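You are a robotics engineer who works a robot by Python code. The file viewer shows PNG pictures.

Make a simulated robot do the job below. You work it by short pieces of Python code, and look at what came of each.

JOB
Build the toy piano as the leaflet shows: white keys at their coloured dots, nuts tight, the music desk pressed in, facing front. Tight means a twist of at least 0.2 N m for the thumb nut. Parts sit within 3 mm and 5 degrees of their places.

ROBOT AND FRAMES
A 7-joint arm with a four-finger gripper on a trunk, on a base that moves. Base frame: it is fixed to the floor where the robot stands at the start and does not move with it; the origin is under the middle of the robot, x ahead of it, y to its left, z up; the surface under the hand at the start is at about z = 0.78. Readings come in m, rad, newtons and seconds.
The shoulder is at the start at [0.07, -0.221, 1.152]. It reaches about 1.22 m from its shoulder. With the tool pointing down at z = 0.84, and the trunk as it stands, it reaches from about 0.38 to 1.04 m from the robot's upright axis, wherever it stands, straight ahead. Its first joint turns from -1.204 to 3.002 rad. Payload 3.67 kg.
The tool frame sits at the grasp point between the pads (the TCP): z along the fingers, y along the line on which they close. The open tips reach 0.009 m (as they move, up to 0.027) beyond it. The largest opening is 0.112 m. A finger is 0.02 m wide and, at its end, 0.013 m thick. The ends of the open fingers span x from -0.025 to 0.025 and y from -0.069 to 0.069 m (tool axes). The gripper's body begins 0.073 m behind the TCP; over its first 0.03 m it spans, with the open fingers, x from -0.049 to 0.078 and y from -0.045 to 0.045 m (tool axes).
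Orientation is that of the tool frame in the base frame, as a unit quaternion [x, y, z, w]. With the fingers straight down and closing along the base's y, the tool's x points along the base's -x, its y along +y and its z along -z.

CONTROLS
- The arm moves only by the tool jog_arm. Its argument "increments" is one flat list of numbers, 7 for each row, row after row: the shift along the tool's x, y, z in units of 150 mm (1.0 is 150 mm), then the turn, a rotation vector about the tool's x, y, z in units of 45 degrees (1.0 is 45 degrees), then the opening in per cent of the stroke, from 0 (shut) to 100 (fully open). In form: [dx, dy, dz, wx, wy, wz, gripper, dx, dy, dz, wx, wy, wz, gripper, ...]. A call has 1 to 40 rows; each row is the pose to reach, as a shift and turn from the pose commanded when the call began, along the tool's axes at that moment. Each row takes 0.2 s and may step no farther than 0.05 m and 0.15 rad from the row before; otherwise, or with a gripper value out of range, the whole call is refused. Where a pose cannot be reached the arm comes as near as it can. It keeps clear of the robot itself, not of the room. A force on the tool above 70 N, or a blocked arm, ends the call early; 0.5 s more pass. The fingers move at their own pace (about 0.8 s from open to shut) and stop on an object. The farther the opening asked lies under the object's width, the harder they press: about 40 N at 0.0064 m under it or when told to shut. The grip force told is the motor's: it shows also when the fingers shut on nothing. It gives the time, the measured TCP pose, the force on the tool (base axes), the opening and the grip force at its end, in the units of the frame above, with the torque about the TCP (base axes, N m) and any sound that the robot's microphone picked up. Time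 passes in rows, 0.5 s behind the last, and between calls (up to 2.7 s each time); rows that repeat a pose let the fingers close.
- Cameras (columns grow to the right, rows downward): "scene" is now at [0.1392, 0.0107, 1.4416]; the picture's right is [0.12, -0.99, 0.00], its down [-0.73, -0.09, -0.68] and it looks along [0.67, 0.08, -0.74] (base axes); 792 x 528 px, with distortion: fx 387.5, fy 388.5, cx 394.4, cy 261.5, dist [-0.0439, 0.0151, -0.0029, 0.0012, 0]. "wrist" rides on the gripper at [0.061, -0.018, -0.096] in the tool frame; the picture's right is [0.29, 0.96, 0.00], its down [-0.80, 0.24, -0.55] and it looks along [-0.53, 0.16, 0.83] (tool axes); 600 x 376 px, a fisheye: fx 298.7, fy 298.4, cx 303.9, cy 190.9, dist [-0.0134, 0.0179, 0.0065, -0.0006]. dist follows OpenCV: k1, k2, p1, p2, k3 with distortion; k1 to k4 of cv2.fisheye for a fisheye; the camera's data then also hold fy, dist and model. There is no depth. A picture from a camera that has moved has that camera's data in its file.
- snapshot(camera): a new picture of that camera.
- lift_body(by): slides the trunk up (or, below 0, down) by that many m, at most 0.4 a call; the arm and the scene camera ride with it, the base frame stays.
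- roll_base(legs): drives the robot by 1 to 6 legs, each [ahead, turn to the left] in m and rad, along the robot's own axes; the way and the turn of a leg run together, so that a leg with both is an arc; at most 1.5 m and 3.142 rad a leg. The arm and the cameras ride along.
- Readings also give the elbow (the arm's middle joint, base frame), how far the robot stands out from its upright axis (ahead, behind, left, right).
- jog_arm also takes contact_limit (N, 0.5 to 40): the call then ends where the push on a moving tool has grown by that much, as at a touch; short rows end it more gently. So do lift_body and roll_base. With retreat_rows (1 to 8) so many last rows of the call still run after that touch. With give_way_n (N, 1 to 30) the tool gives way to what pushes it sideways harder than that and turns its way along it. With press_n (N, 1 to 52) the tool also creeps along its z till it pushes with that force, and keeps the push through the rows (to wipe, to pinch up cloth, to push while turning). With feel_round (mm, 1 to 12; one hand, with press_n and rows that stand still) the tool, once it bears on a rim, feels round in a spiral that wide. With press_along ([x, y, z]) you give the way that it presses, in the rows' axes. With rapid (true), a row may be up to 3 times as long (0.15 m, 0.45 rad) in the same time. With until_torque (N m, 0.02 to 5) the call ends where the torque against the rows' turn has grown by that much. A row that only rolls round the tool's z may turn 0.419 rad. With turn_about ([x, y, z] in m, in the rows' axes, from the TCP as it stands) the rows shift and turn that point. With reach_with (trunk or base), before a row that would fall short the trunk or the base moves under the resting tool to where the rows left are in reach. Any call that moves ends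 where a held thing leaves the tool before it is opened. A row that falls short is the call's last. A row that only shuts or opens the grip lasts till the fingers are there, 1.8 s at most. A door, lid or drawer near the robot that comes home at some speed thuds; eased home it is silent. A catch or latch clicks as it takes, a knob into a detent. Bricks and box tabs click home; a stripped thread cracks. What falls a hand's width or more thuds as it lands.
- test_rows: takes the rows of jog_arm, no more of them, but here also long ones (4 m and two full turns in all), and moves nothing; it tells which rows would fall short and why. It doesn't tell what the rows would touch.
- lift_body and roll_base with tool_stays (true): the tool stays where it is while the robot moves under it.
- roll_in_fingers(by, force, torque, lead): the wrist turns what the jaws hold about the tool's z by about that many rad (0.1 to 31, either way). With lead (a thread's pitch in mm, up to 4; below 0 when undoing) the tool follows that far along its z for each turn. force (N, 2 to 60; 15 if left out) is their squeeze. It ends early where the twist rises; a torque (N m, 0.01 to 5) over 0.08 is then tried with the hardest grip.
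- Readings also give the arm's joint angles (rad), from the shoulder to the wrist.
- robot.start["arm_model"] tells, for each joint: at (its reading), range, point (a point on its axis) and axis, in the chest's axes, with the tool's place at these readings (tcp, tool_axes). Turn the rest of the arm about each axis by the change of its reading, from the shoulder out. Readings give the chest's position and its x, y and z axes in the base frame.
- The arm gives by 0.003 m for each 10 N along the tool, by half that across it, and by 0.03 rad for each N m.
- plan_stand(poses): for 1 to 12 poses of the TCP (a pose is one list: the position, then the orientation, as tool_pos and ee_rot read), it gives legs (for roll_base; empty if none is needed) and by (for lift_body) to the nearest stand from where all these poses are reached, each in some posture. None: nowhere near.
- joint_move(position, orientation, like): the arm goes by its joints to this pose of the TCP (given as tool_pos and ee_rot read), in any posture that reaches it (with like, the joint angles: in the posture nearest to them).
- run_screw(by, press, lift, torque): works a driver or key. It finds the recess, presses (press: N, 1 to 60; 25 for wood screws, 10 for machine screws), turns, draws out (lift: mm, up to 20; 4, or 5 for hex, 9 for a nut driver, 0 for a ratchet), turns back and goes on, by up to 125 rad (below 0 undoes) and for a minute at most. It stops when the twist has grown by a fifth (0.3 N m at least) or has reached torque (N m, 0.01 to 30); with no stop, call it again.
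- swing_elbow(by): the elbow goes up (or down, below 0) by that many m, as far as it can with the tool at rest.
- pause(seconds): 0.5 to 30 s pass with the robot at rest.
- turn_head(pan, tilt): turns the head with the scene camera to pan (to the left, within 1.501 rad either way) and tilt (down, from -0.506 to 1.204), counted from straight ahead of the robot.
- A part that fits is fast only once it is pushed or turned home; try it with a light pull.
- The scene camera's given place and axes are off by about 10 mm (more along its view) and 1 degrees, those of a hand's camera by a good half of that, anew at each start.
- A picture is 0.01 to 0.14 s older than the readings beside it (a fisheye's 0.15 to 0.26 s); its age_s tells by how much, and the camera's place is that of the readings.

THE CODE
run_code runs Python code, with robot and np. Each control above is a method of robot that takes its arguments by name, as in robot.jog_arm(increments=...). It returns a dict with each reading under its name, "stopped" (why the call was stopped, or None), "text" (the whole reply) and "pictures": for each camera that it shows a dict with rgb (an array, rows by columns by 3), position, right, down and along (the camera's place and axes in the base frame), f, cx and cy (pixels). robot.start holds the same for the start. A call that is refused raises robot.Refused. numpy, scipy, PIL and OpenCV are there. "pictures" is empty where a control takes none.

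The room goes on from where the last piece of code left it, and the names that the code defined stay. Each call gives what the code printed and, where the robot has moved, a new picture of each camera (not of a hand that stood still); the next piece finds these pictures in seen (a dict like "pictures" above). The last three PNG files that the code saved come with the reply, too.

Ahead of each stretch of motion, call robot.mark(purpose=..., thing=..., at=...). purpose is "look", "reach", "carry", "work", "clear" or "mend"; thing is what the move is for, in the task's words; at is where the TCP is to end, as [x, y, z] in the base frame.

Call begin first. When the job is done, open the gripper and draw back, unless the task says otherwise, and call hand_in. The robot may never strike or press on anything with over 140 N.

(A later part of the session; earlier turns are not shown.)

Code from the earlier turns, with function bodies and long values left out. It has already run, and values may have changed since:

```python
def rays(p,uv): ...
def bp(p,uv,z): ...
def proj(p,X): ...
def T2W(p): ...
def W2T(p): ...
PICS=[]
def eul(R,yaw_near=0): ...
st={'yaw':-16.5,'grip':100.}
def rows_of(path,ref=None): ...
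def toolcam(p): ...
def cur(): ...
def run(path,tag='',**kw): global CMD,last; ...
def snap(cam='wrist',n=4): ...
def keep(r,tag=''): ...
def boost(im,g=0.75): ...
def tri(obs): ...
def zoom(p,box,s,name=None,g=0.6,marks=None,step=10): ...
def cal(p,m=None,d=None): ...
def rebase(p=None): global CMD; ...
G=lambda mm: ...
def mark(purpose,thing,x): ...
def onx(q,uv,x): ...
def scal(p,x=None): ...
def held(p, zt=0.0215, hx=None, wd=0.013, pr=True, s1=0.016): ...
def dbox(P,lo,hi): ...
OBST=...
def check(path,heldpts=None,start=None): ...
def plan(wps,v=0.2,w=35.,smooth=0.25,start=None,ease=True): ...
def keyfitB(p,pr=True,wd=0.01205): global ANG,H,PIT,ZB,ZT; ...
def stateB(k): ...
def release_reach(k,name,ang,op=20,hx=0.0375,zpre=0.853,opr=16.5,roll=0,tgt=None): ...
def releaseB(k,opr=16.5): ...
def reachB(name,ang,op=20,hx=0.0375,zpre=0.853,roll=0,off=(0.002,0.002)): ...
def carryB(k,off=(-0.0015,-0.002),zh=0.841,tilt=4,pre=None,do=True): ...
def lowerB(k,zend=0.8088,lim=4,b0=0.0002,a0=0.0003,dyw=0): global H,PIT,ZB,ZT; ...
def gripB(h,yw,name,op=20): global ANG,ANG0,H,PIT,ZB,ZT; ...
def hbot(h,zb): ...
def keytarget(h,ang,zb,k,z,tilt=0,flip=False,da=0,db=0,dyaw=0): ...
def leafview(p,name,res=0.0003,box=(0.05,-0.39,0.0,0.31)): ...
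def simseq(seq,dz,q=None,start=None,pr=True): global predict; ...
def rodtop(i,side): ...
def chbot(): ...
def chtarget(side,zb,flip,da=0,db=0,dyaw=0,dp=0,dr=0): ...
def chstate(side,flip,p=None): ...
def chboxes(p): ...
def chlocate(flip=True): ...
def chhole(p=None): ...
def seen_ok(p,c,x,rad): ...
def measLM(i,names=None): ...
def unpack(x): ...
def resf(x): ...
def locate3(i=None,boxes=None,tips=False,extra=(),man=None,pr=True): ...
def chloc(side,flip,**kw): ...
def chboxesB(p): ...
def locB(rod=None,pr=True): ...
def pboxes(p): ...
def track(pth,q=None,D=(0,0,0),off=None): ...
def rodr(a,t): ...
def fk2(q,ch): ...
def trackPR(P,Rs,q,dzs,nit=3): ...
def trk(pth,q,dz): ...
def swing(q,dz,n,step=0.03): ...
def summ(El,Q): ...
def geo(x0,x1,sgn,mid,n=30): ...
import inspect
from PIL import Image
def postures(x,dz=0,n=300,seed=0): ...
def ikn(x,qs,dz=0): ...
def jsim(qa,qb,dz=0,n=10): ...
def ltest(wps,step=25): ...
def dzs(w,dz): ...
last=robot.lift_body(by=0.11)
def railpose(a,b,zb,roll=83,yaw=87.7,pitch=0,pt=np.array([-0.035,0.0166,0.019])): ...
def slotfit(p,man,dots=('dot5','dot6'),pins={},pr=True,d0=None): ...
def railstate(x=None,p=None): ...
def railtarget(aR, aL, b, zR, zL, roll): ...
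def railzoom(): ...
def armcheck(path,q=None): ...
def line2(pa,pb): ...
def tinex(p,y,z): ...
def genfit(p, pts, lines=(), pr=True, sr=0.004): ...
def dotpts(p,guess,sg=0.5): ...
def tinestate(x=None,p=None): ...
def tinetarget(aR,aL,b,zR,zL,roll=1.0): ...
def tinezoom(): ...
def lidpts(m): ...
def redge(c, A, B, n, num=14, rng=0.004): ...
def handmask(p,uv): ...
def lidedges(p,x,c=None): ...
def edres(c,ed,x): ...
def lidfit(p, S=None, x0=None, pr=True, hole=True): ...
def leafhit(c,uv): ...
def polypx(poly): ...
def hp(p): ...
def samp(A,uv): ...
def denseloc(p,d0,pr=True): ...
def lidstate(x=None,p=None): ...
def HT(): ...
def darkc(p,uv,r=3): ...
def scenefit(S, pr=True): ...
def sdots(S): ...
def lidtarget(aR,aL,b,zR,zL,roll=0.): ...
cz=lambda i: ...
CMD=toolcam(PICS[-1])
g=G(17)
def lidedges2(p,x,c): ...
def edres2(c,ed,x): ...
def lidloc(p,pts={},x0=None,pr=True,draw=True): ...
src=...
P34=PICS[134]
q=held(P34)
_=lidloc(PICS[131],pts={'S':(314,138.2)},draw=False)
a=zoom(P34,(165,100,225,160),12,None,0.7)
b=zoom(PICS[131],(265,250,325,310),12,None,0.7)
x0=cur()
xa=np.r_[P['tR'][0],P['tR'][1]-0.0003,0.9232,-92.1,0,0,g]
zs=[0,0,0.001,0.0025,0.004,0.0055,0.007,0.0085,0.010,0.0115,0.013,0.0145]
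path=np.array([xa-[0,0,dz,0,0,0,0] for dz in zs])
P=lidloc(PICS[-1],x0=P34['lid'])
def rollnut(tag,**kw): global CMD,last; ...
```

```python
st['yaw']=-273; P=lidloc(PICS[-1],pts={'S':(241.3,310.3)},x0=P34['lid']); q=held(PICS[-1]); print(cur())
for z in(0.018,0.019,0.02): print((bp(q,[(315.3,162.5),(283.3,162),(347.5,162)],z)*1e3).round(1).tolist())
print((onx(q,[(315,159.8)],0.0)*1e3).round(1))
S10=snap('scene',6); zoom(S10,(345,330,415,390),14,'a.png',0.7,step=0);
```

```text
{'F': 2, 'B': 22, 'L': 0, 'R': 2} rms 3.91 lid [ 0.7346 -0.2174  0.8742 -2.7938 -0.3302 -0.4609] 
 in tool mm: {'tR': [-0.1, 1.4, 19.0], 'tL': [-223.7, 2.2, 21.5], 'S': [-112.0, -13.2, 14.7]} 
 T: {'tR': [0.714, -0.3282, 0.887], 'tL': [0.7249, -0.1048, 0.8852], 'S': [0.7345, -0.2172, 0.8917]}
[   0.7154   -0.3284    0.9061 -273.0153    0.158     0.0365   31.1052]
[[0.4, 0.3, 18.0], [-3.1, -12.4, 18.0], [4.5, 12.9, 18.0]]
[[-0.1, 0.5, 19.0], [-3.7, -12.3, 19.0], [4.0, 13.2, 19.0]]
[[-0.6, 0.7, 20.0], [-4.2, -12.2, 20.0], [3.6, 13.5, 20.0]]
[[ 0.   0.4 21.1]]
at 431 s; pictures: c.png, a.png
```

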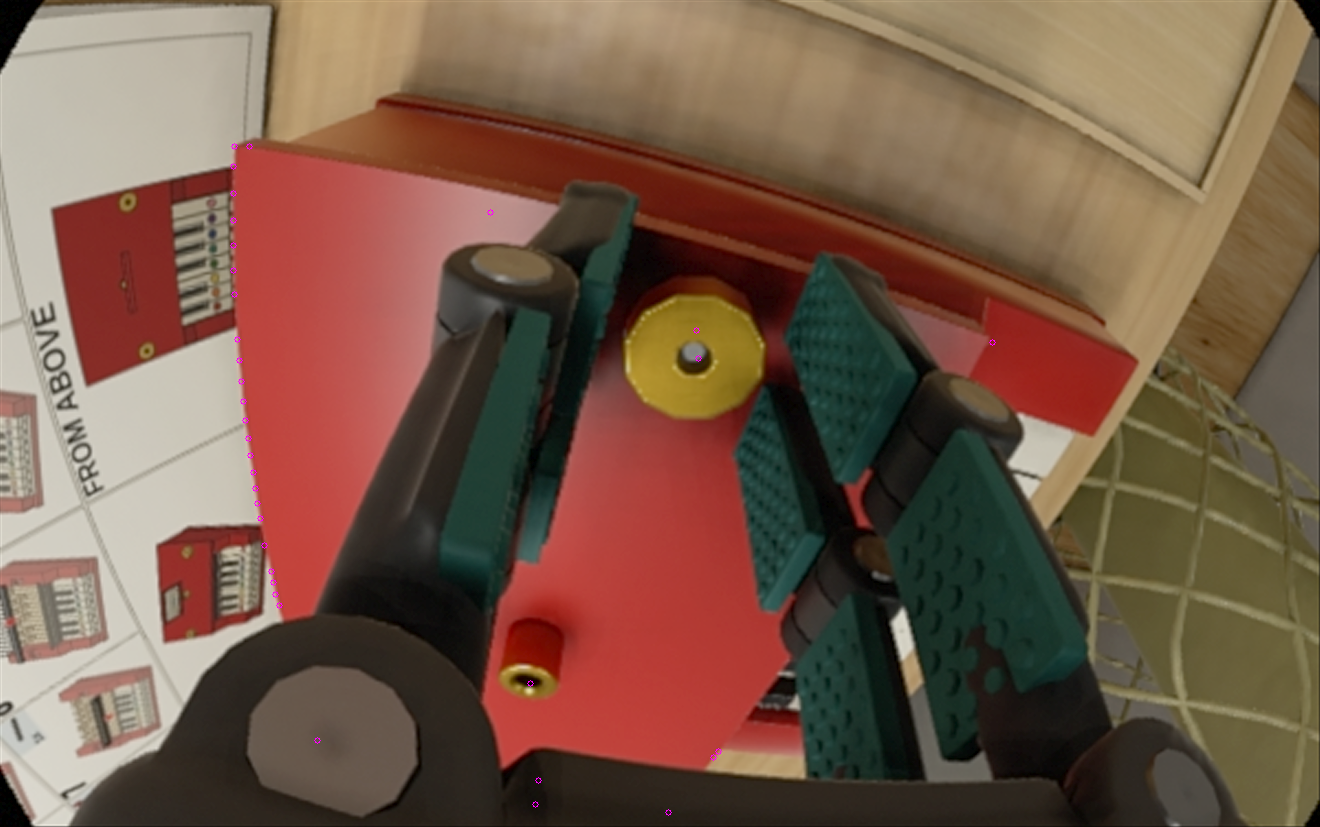

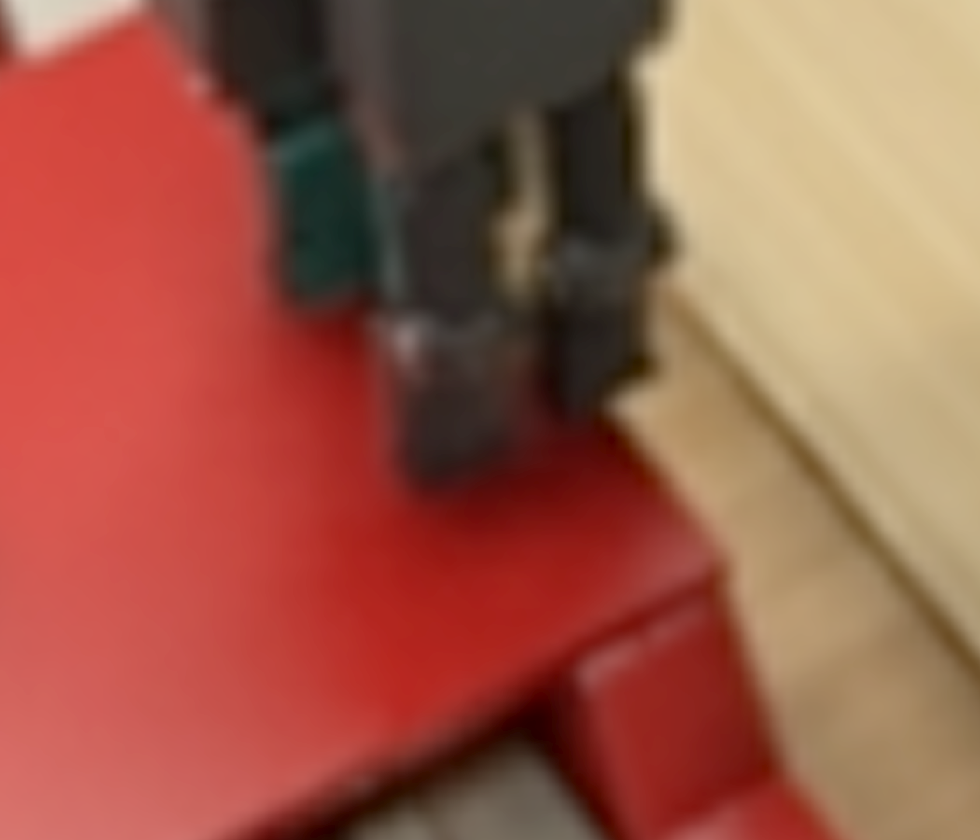

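```python
rollnut('nut1 turned2',by=22,force=15,torque=0.3,lead=1.0)
```

```text
time_s: 458.2
tool_pos: [0.7779, -0.1155, 0.9081]
ee_rot: [0.815, 0.58, -0.001, -0.001]
force: [0.6, -1.0, 0.9]
mean force: [0.15, 0.26, 0.02]
moment: [0.01, -0.02, 0.02]
gripper_width: 0.0349
gripper_force: 0.0
joint angles: [2.185, 0.951, 0.089, 2.005, 1.536, 0.569, 0.108]
elbow: [0.6858, -0.3563, 1.5337]
trunk travel left (down, up): [-0.836, 0.004]
robot x, y, heading: [0.0612, 0.0179, 0.54]
stands out: [0.615, 0.28, 0.3, 0.74]
chest position: [0.0626, 0.0175, 1.3875]
chest axes: [[0.856, 0.5169, -0.0002], [-0.5169, 0.856, 0.0007], [0.0006, -0.0005, 1.0]]
head pan, tilt: [-0.852, 0.7]
fingers rolled: 3.211
strokes: 4
stopped: the twist at the wrist rose to the torque asked for
[   0.7134   -0.3296    0.906  -125.6839    0.034     0.2242   31.1052]
at 458 s; pictures: scene, wrist, b.png, a.png
```

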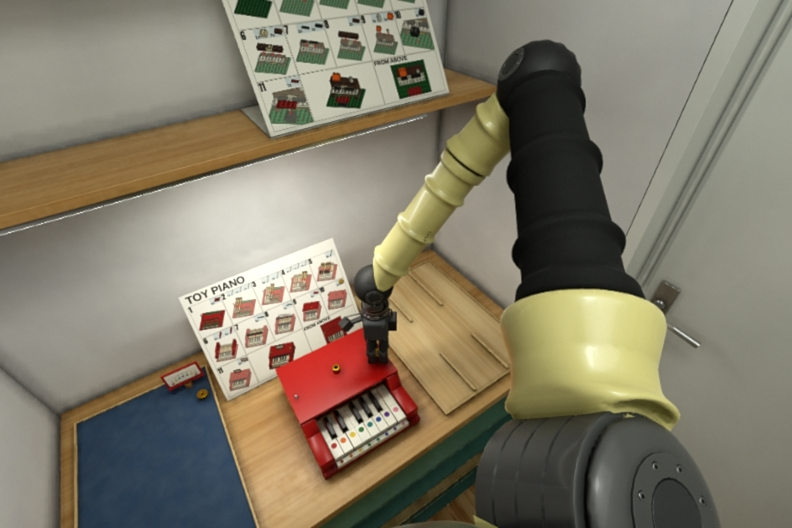

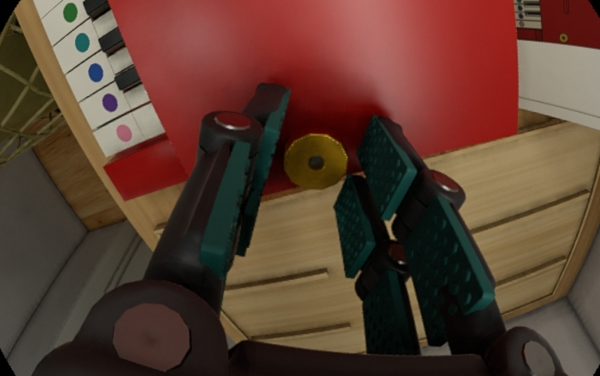

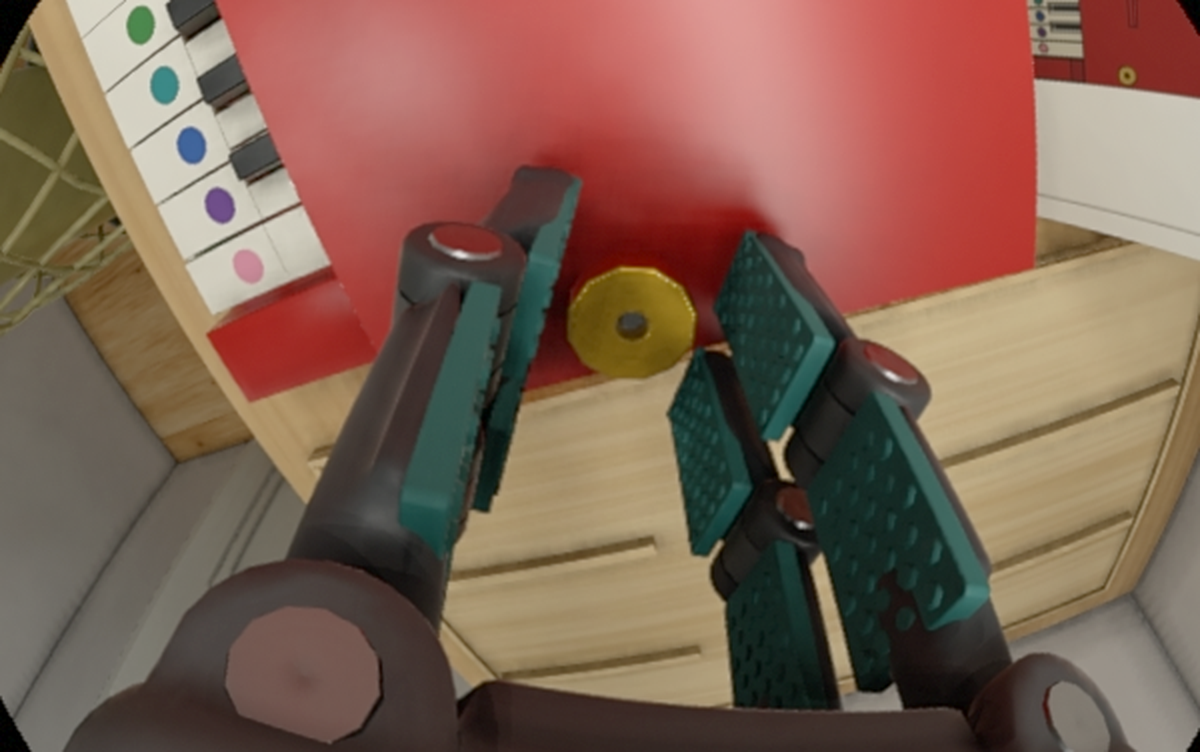

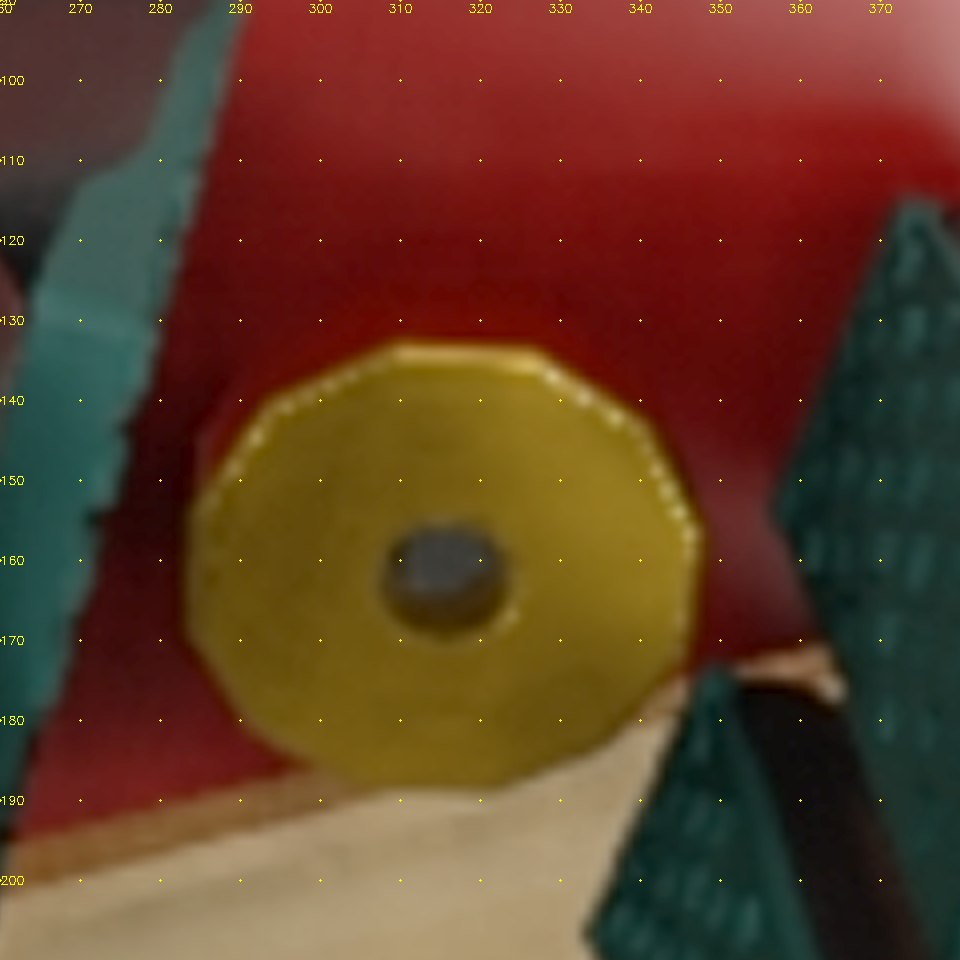

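```python
a=zoom(PICS[132],(480,150,600,376),4,None,0.6); b=zoom(PICS[66],(200,230,460,376),4,None,0.6); c_=zoom(PICS[46],(440,90,600,316),4,None,0.6)
Image.fromarray(np.hstack([a,c_])).save('a.png'); Image.fromarray(b).save('b.png')
S10=snap('scene',6); zoom(S10,(150,285,250,410),10,'c.png',0.8);
```

```text
at 458 s; pictures: a.png, b.png, c.png
```

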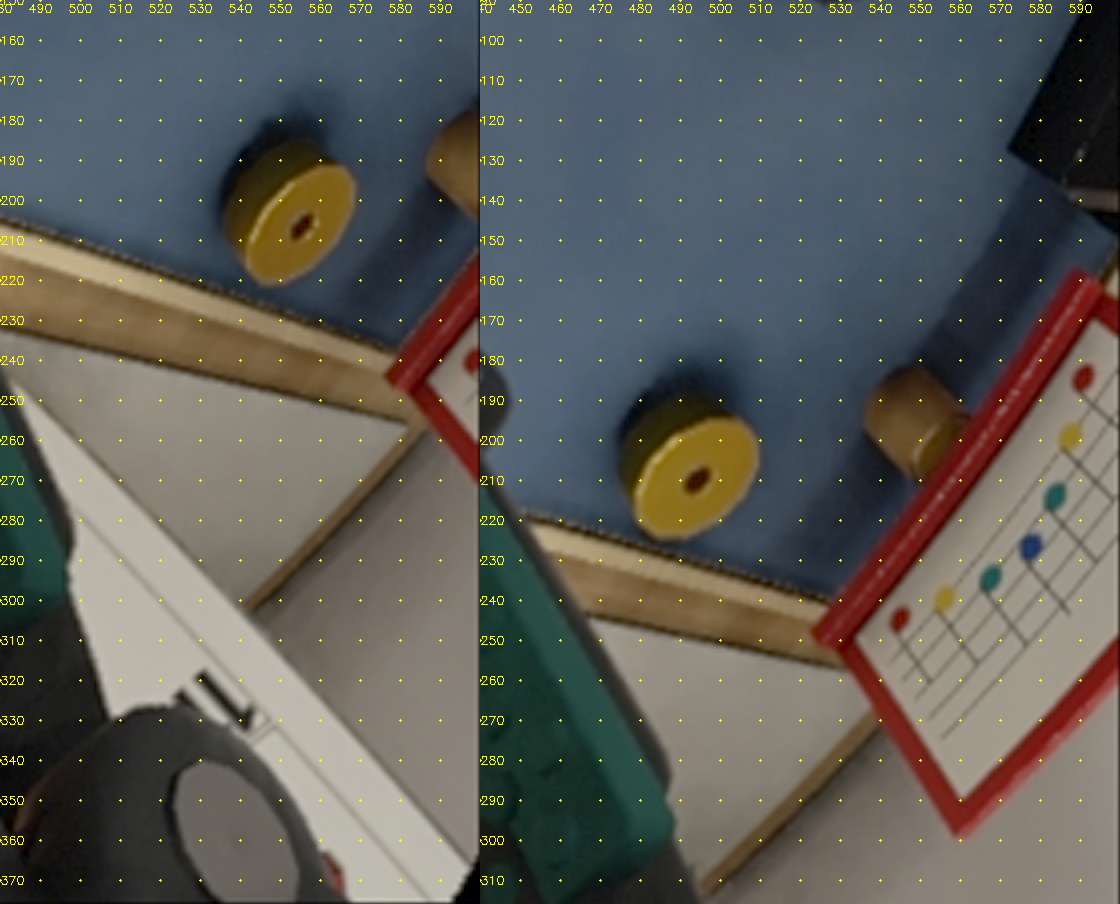

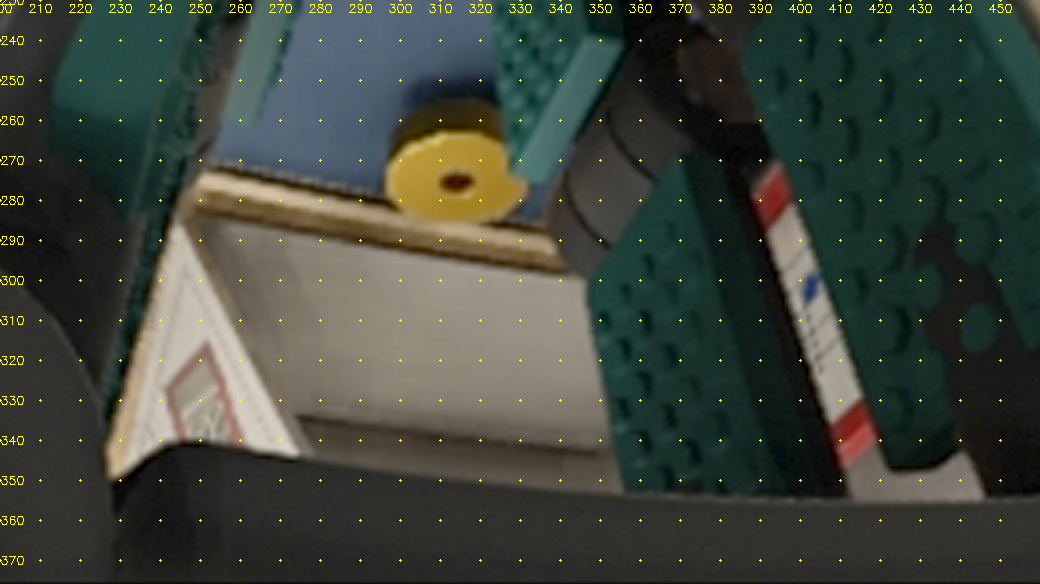

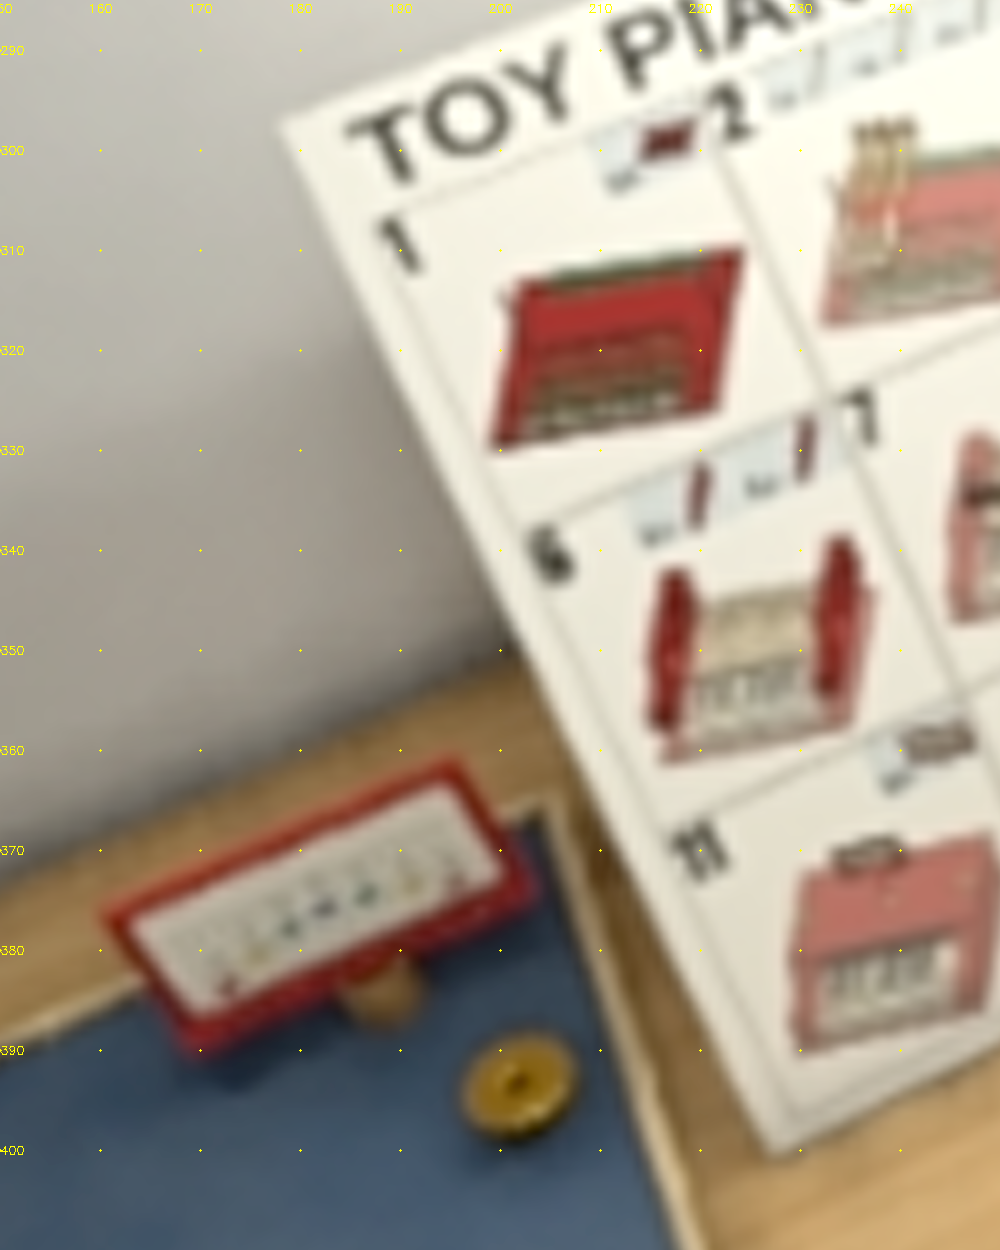

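```python
cs=scal(S10)
for nm,ob in(('nut2',[(cz(132),(555.3,206.5)),(cz(46),(494,210)),(cz(66),(314,275.3)),(cz(77),(157,265.7))]),('desk botR',[(cz(132),(576.5,244.5)),(cz(46),(523,248.5)),(cs,(204.3,375))]),('desk topR',[(cz(46),(560,299)),(cs,(195.3,361)),(cz(66),(411.5,347))]),('desk botL',[(cz(46),(588,157)),(cs,(169.5,391))]),('holder base',[(cz(46),(546,193)),(cs,(188.5,384))])):
    X,e=tri([(c,np.array(u)) for c,u in ob]); print(nm,W2T(X).round(4),e)
def pl(c,uv):
    D=W2T(rays(c,uv)); n=np.cross(D[0],D[1]); n/=np.linalg.norm(n); return n,n@W2T(c['position'])
PL=[pl(cz(132),[(482,243),(598,367)]),pl(cz(66),[(243,284.5),(277,344)]),pl(cs,[(177.5,297),(227,400.5)])]
for z in(0.8,0.89,0.95,1.04):
    A=np.array([n[:2] for n,d in PL]); b=np.array([d-n[2]*z for n,d in PL]); s_=np.linalg.lstsq(A,b,rcond=None)[0]; print(z,s_.round(4),(A@s_-b).round(4))
a=zoom(PICS[71],(240,190,340,350),6,None,0.6); b=zoom(PICS[72],(240,190,340,350),6,None,0.6); c_=zoom(PICS[60],(500,200,600,360),6,None,0.6); Image.fromarray(np.hstack([a,b,c_])).save('a.png')
S11=snap('scene',6); zoom(S11,(325,255,425,375),10,'b.png',0.6,step=0);
```

```text
nut2 [0.9251 0.0892 0.7998] [array([ 0.3, -0.5]), array([-0.8, -1. ]), array([0.4, 0.1]), array([0. , 1.5])]
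desk botR [0.9695 0.0685 0.812 ] [array([-1.2,  0.2]), array([-2.6, -0.2]), array([-1.1, -0.5])]
desk topR [0.9995 0.0689 0.851 ] [array([  2.9, -13.4]), array([-0.2, -2.7]), array([-9.6,  6.2])]
desk botL [0.9673 0.1568 0.8152] [array([-2.1,  1. ]), array([-0.8, -0. ])]
holder base [0.9808 0.1126 0.7909] [array([-0.7,  0. ]), array([-0.2, -0.1])]
0.8 [0.8856 0.0403] [ 0.0003 -0.0002  0.0002]
0.89 [0.9423 0.0387] [-0.0012  0.0006 -0.0008]
0.95 [0.9801 0.0377] [-0.0022  0.0012 -0.0015]
1.04 [1.0368 0.0361] [-0.0037  0.002  -0.0026]
at 458 s; pictures: a.png, b.png
```

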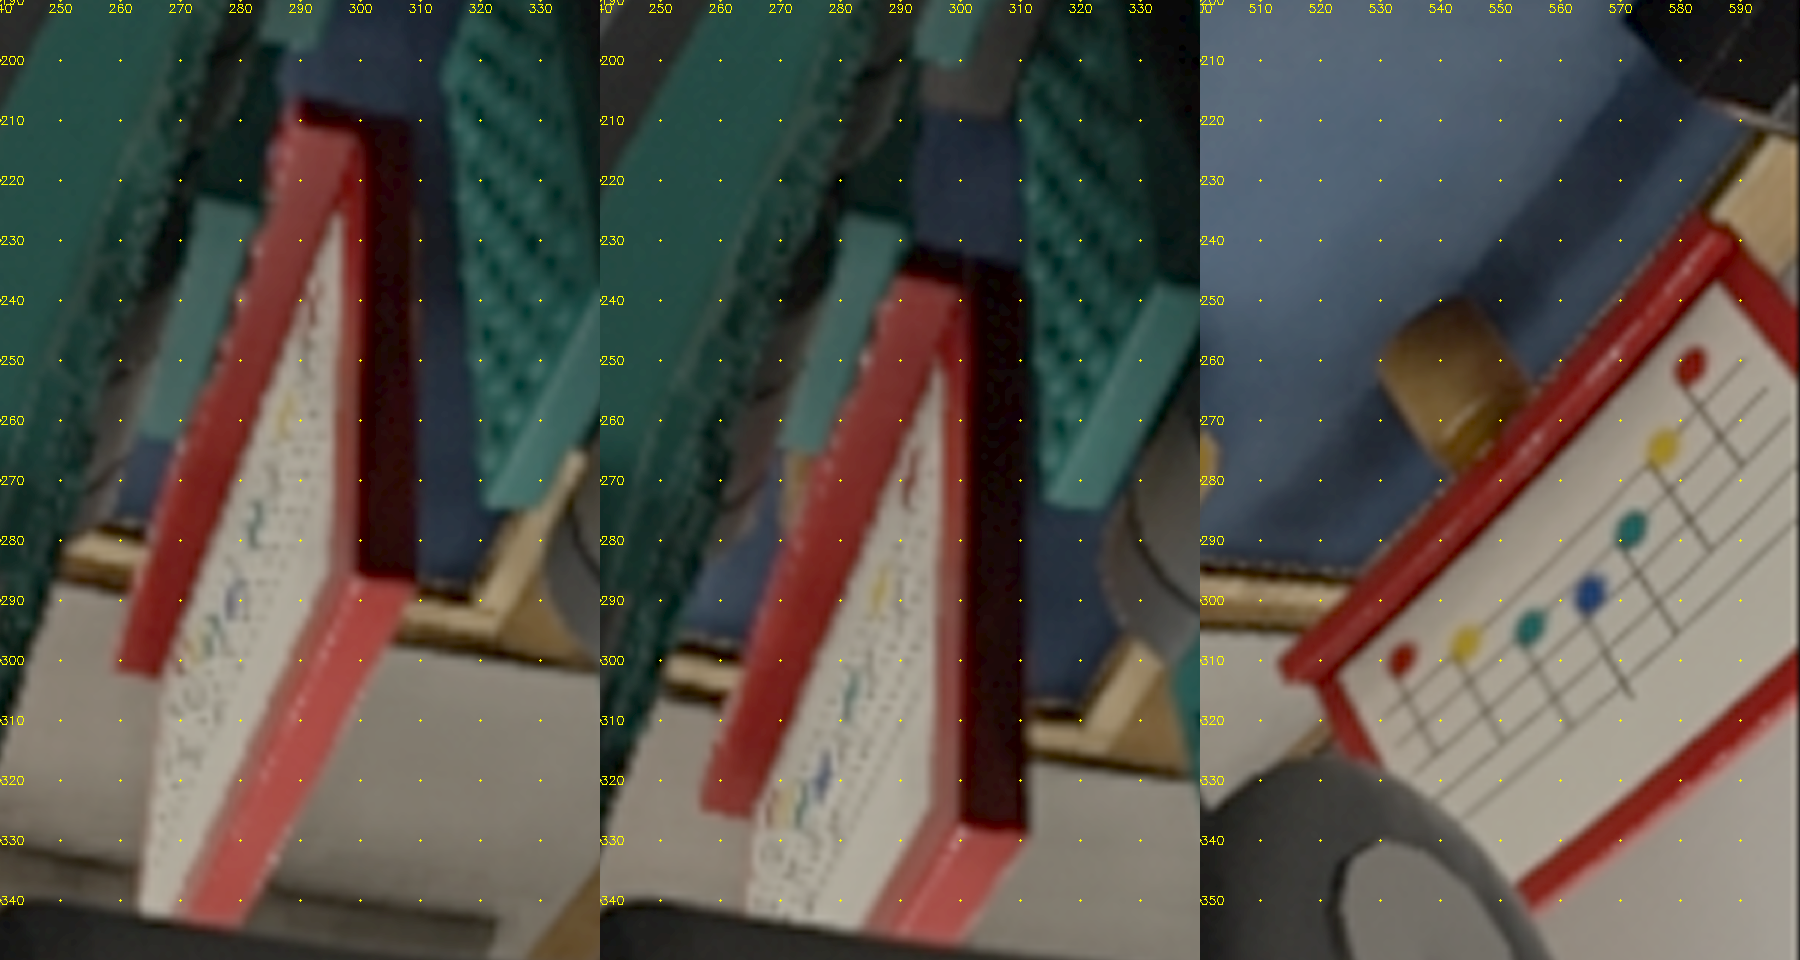

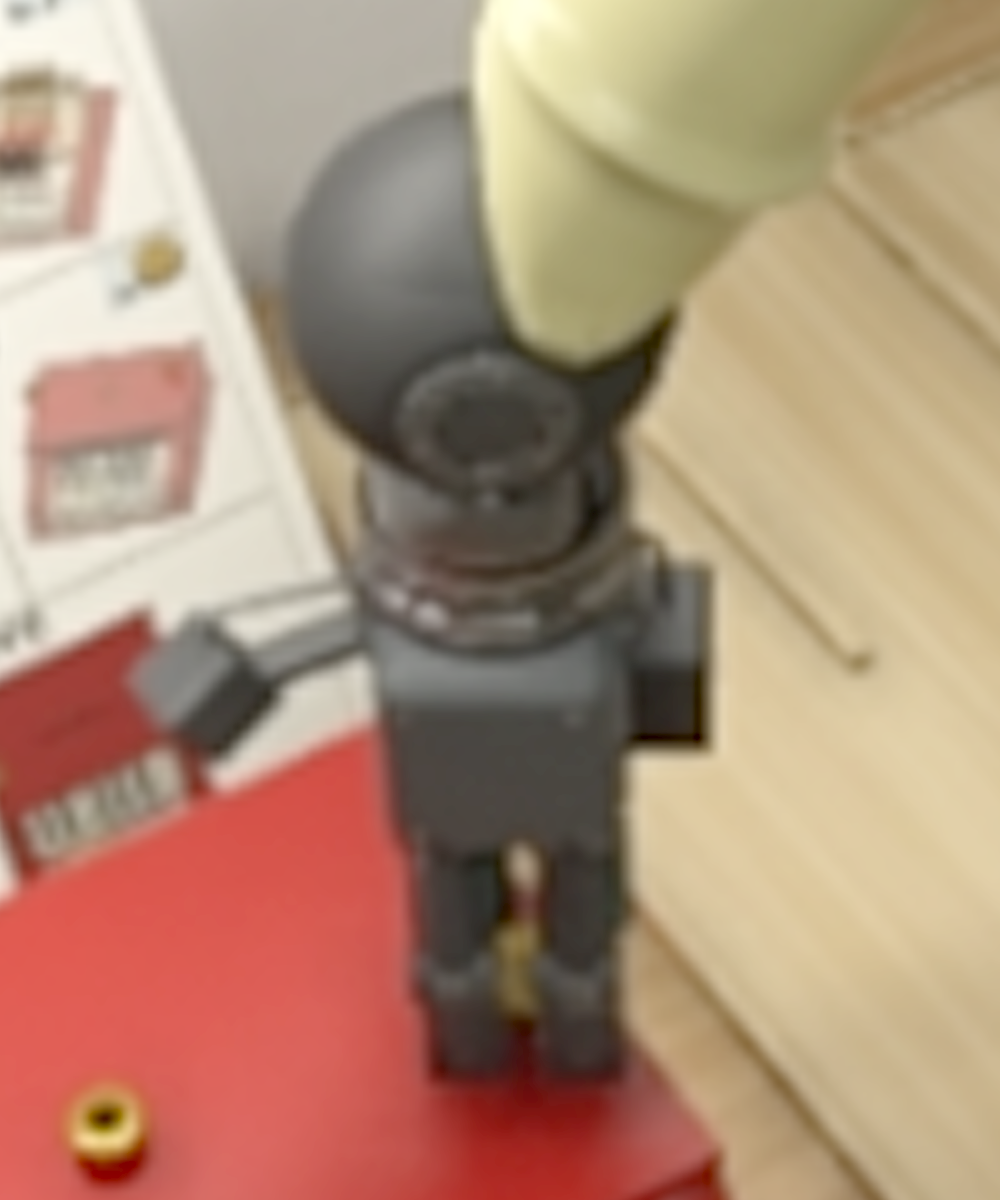

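```python
def handpts(grip):
    w=grip/100*0.1122/2; P=[]
    tip=0.0272 if w<0.02 else 0.0272-0.018*((w-0.02)/0.036)**1.5
    for x in(-0.025,-0.005,0.005,0.025):
        for s in(-1,1):
            P+=[(x,s*w,tip),(x,s*(w+0.013),tip),(x,s*(w+0.014),tip-0.025),(x,s*(w+0.021),tip-0.04),(x,s*(w+0.021),tip-0.05),(x,s*max(0.045,w+0.01),-0.06)]
    for z in(-0.073,-0.10,-0.13):
        P+=[(x,y,z) for x in(-0.031,0,0.031) for y in(-0.045,-0.02,0,0.02,0.045)]
    for z in(-0.085,-0.105,-0.13): P+=[(-0.049,y,z) for y in(-0.018,0,0.018)]+[(x,y,z) for x in(0.05,0.088) for y in(-0.042,0.005)]
    for z in(-0.15,-0.18,-0.22,-0.27):
        for a in range(12): P.append((0.045*np.cos(a*np.pi/6),0.045*np.sin(a*np.pi/6),z))
    return np.array(P)
OBST['leaflet']=lambda P:dbox(np.c_[(P[:,0]-0.865-0.035*(P[:,1]+0.17))*0.89-(P[:,2]-0.78)*0.456,P[:,1],(P[:,0]-0.865)*0.456+(P[:,2]-0.78)*0.89],(0,-0.39,0),(0.1,0.040,0.31))
OBST['desk']=lambda P:np.minimum(dbox(P,(0.967,0.067,0.78),(0.99,0.158,0.82)),dbox(P,(0.975,0.067,0.78),(0.995,0.158,0.865)))
g=G(34); x0=cur(); x1=x0.copy(); x1[2]=0.935; x1[6]=g
pth=plan([list(x1)],v=0.08,smooth=0.15)
w=[[0.73,-0.22,0.958,-116,0,0,g],[0.77,0.03,0.945,-104,0,0,g],[0.86,0.102,0.895,-102,0,0,g],[0.919,0.095,0.872,-102,0,0,g,0.14],[0.921,0.092,0.848,-102,0,0,g,0.06]]
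path=plan(w,v=0.22,smooth=0.25,start=x1); check(path,start=x1); El,Q=armcheck(np.vstack([pth,path])); check(np.array([[0.925,0.0895,0.82,-102,0,0,g]]),start=path[-1])
print(robot.test_rows(increments=rows_of(np.vstack([pth,path]),CMD))['text'])
```

```text
rows 19 clearance mm: {'hand-desk': (11, 19.0), 'hand-leaflet': (12, 19.0), 'hand-rodL': (38, 7.0), 'hand-rodR': (24, 0.5), 'hand-lid': (30, 2.4)}
elbow end [ 0.71  -0.198  1.391] min v -0.545 max u 0.710 q end [ 1.63  0.3   0.72  1.27  1.96  0.81 -0.33] limit margin [0.7  0.7  1.85 0.46 0.9  1.19 2.68]
forearm clearance {'shelf': (np.float64(0.034), 17), 'wallB': (np.float64(0.108), 22), 'leaflet': (np.float64(0.05), 22)}
rows 1 clearance mm: {'hand-desk': (6, 1.0), 'hand-leaflet': (3, 1.0)}
every row is in reach
at 458 s; pictures: scene, wrist
```

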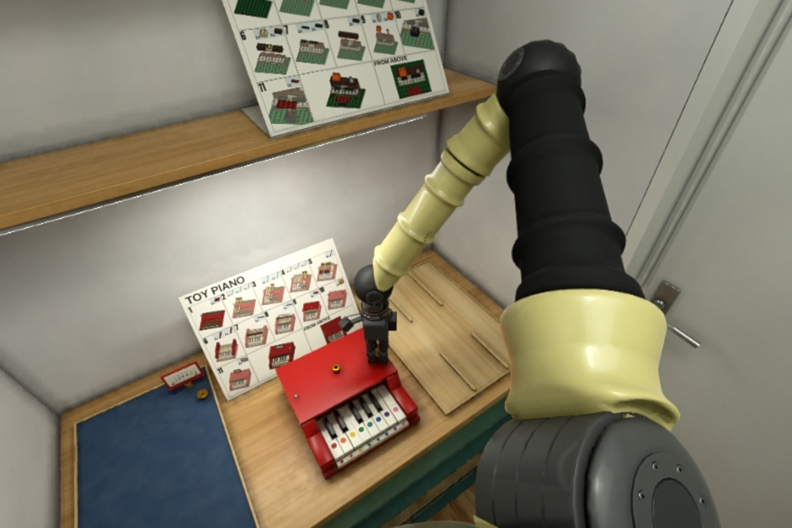

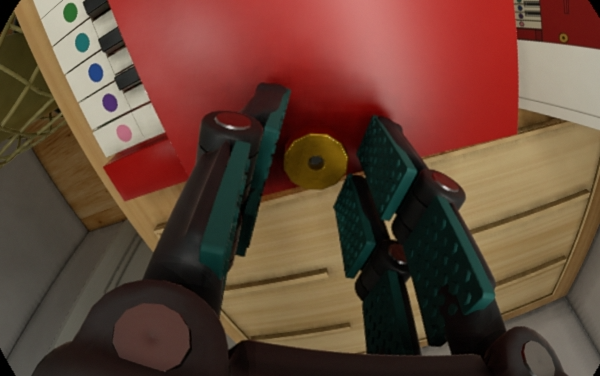

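```python
mark('clear','thumb nut',x1); run(pth,'nut1 done')
for r_ in w[1:]: r_[3]=-106
path=plan(w,v=0.22,smooth=0.25); check(path); mark('reach','thumb nut',path[-1]); run(path,'nut2 pre')
p=PICS[-1]; zoom(p,(240,80,400,230),6,'a.png',0.7); Image.fromarray(boost(p['rgb'],0.7)).resize((1500,940),Image.LANCZOS).save('b.png'); Image.fromarray(boost(PICS[-2]['rgb'],0.7)).resize((1200,752),Image.LANCZOS).save('c.png')
```

```text
stopped: None | t 459.5 | T [ 0.7149 -0.3309  0.9348] | F [0.5, 0.0, 0.0] M [0.0, -0.02, 0.01] | w 0.0349 0.1
  q [2.267, 0.963, 0.061, 2.035, 1.573, 0.607, 0.073] elbowT [ 0.54  -0.547  1.552] []
  # 138 cam-derived T [ 0.713  -0.3298  0.9344] [-125.66    0.07    0.22] | minus cmd mm [-0.4 -0.1 -0.6] read-cmd [ 1.4 -1.2 -0.2]
rows 19 clearance mm: {'hand-desk': (10, 19.0), 'hand-leaflet': (10, 19.0), 'hand-rodL': (38, 7.0), 'hand-rodR': (24, 0.5), 'hand-lid': (30, 2.4)}
stopped: None | t 463.4 | T [0.9232 0.0927 0.8491] | F [0.1, -0.7, -0.3] M [0.0, -0.02, 0.02] | w 0.0349 0.0
  q [1.637, 0.304, 0.716, 1.271, 1.962, 0.812, -0.25] elbowT [ 0.709 -0.199  1.392] []
  # 139 cam-derived T [0.9211 0.0924 0.8492] [-106.28    0.09   -0.08] | minus cmd mm [0.1 0.4 1.2] read-cmd [2.2 0.7 1.1]
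at 463 s; pictures: scene, wrist, a.png, b.png, c.png
```

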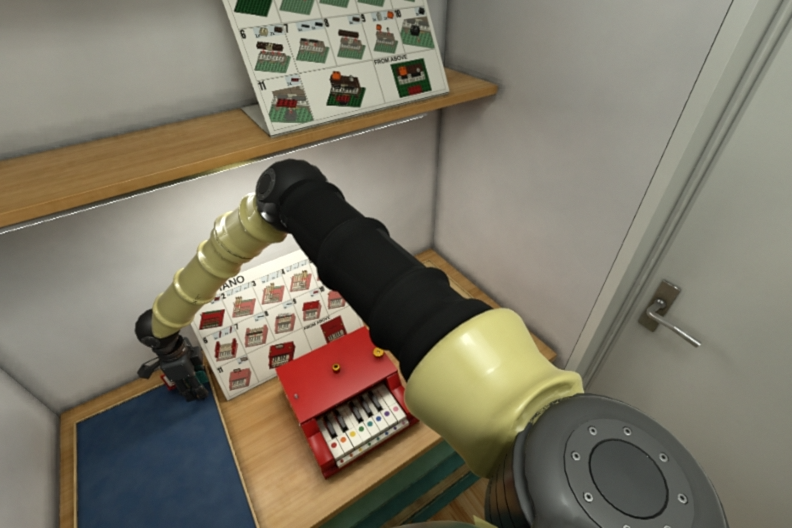

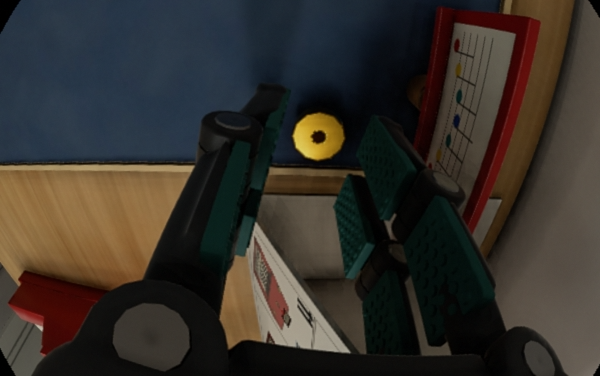

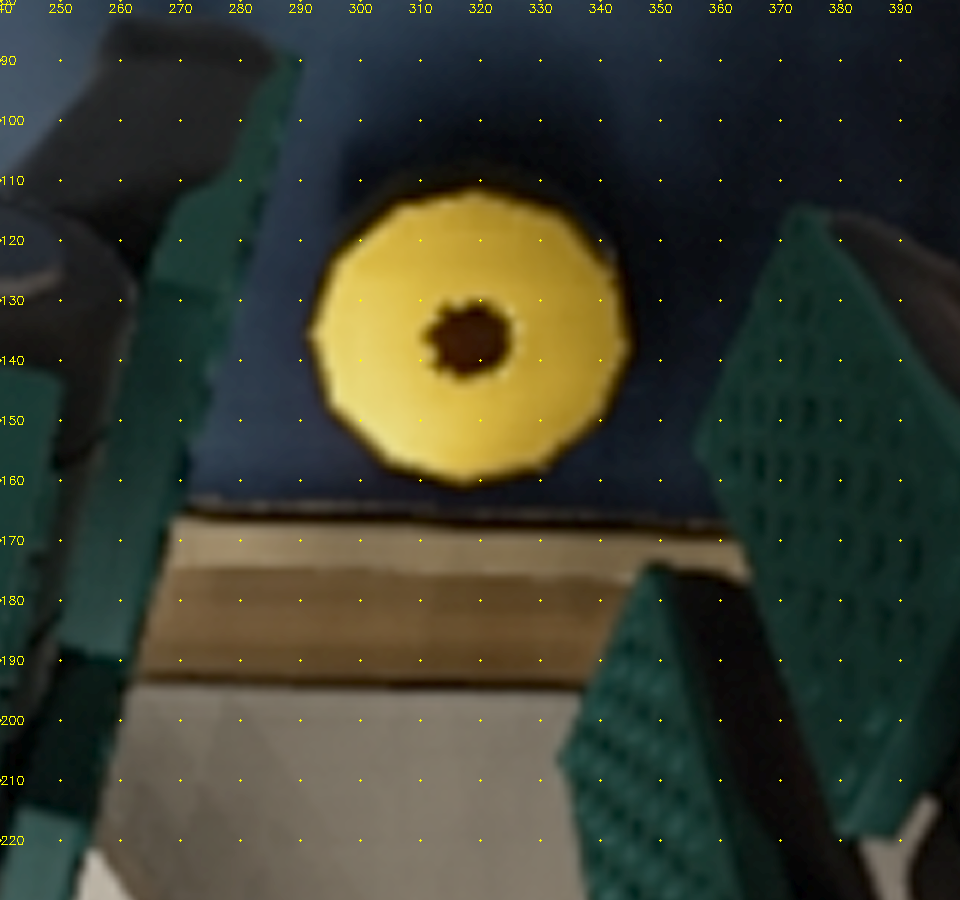

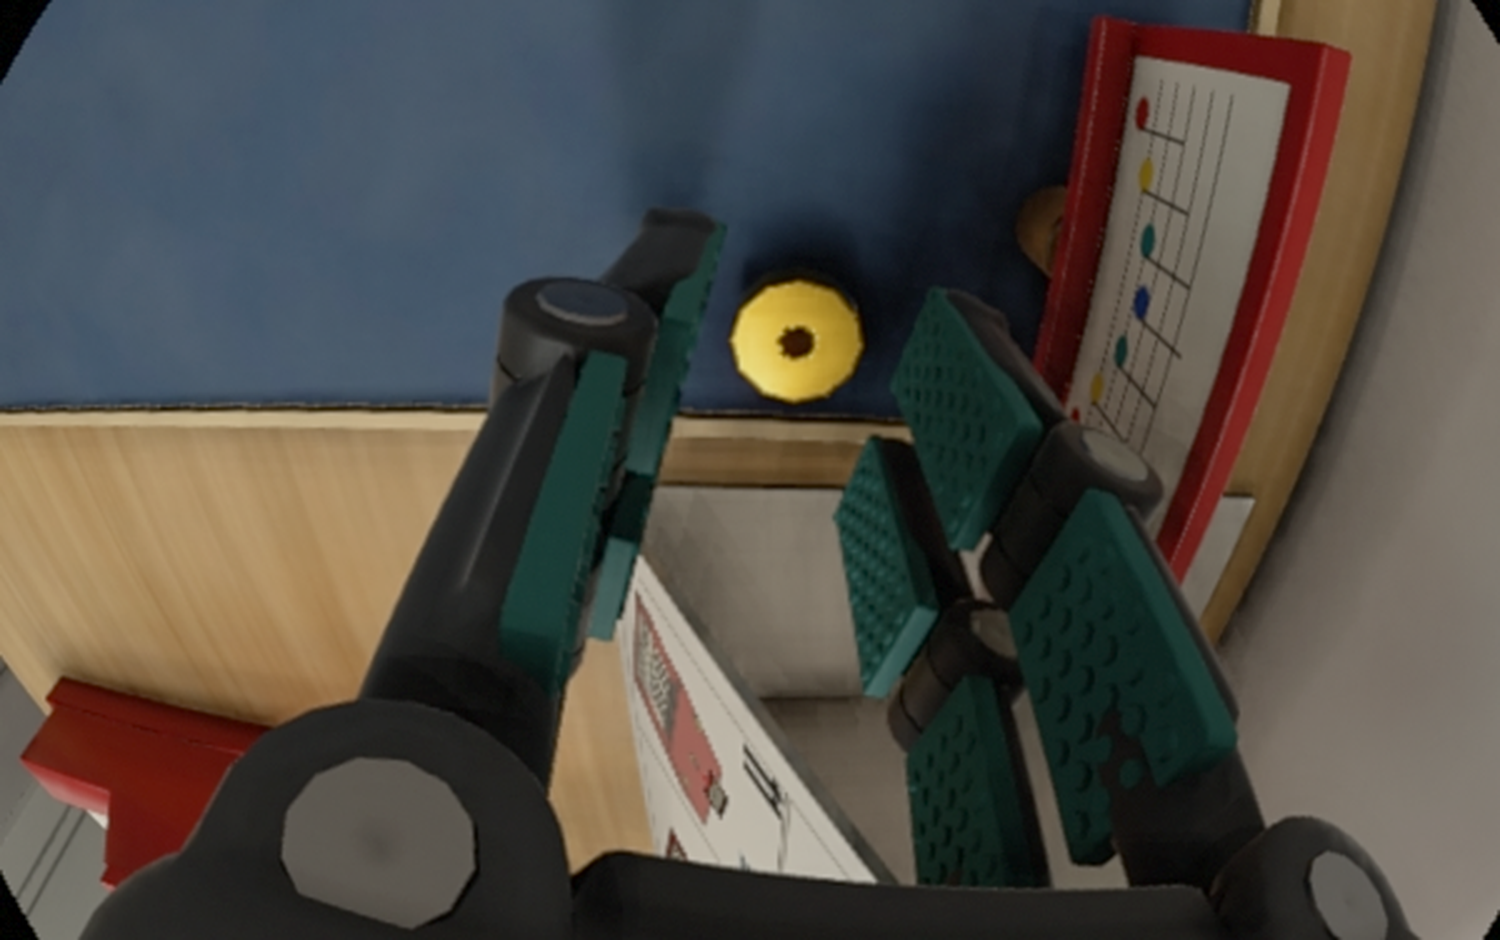

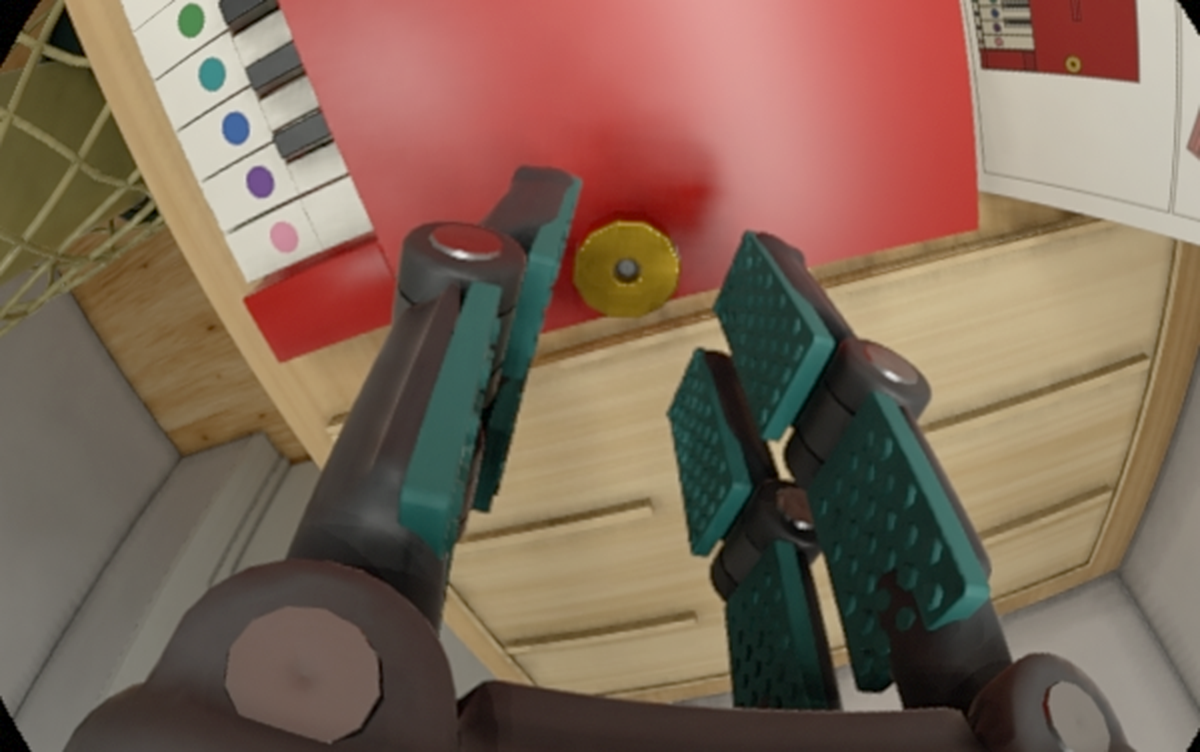

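```python
import inspect
p=PICS[139]
rebase(p); print(cur())
c=cal(p,d=np.zeros(6))
for z in (0.799,0.8003,0.802):
    P=bp(c,np.array([[318.2,136.6]]),z); print(z,W2T(P[0]), ((P[0]-CMD[0])@CMD[1]*1e3).round(1))
zoom(p,(270,90,370,190),9,'a.png',0.7,marks=[(318.2,136.6)])
Image.fromarray(boost(p['rgb'],0.7)).resize((1200,752),Image.LANCZOS).save('b.png')
print(list(OBST))
```

```text
[   0.9211    0.0924    0.8492 -106.2802    0.093    -0.0813   30.303 ]
0.799 [0.9241 0.0902 0.799 ] [-1.2  3.3 50.2]
0.8003 [0.924  0.0908 0.8003] [-0.6  3.1 48.9]
0.802 [0.9239 0.0915 0.802 ] [ 0.   2.8 47.2]
['wallL', 'wallB', 'wallR', 'shelf', 'desk', 'leaflet', 'rodL', 'rodR', 'cheekR', 'cheekL', 'keys', 'rail', 'hammers', 'lid']
at 463 s; pictures: a.png, b.png
```

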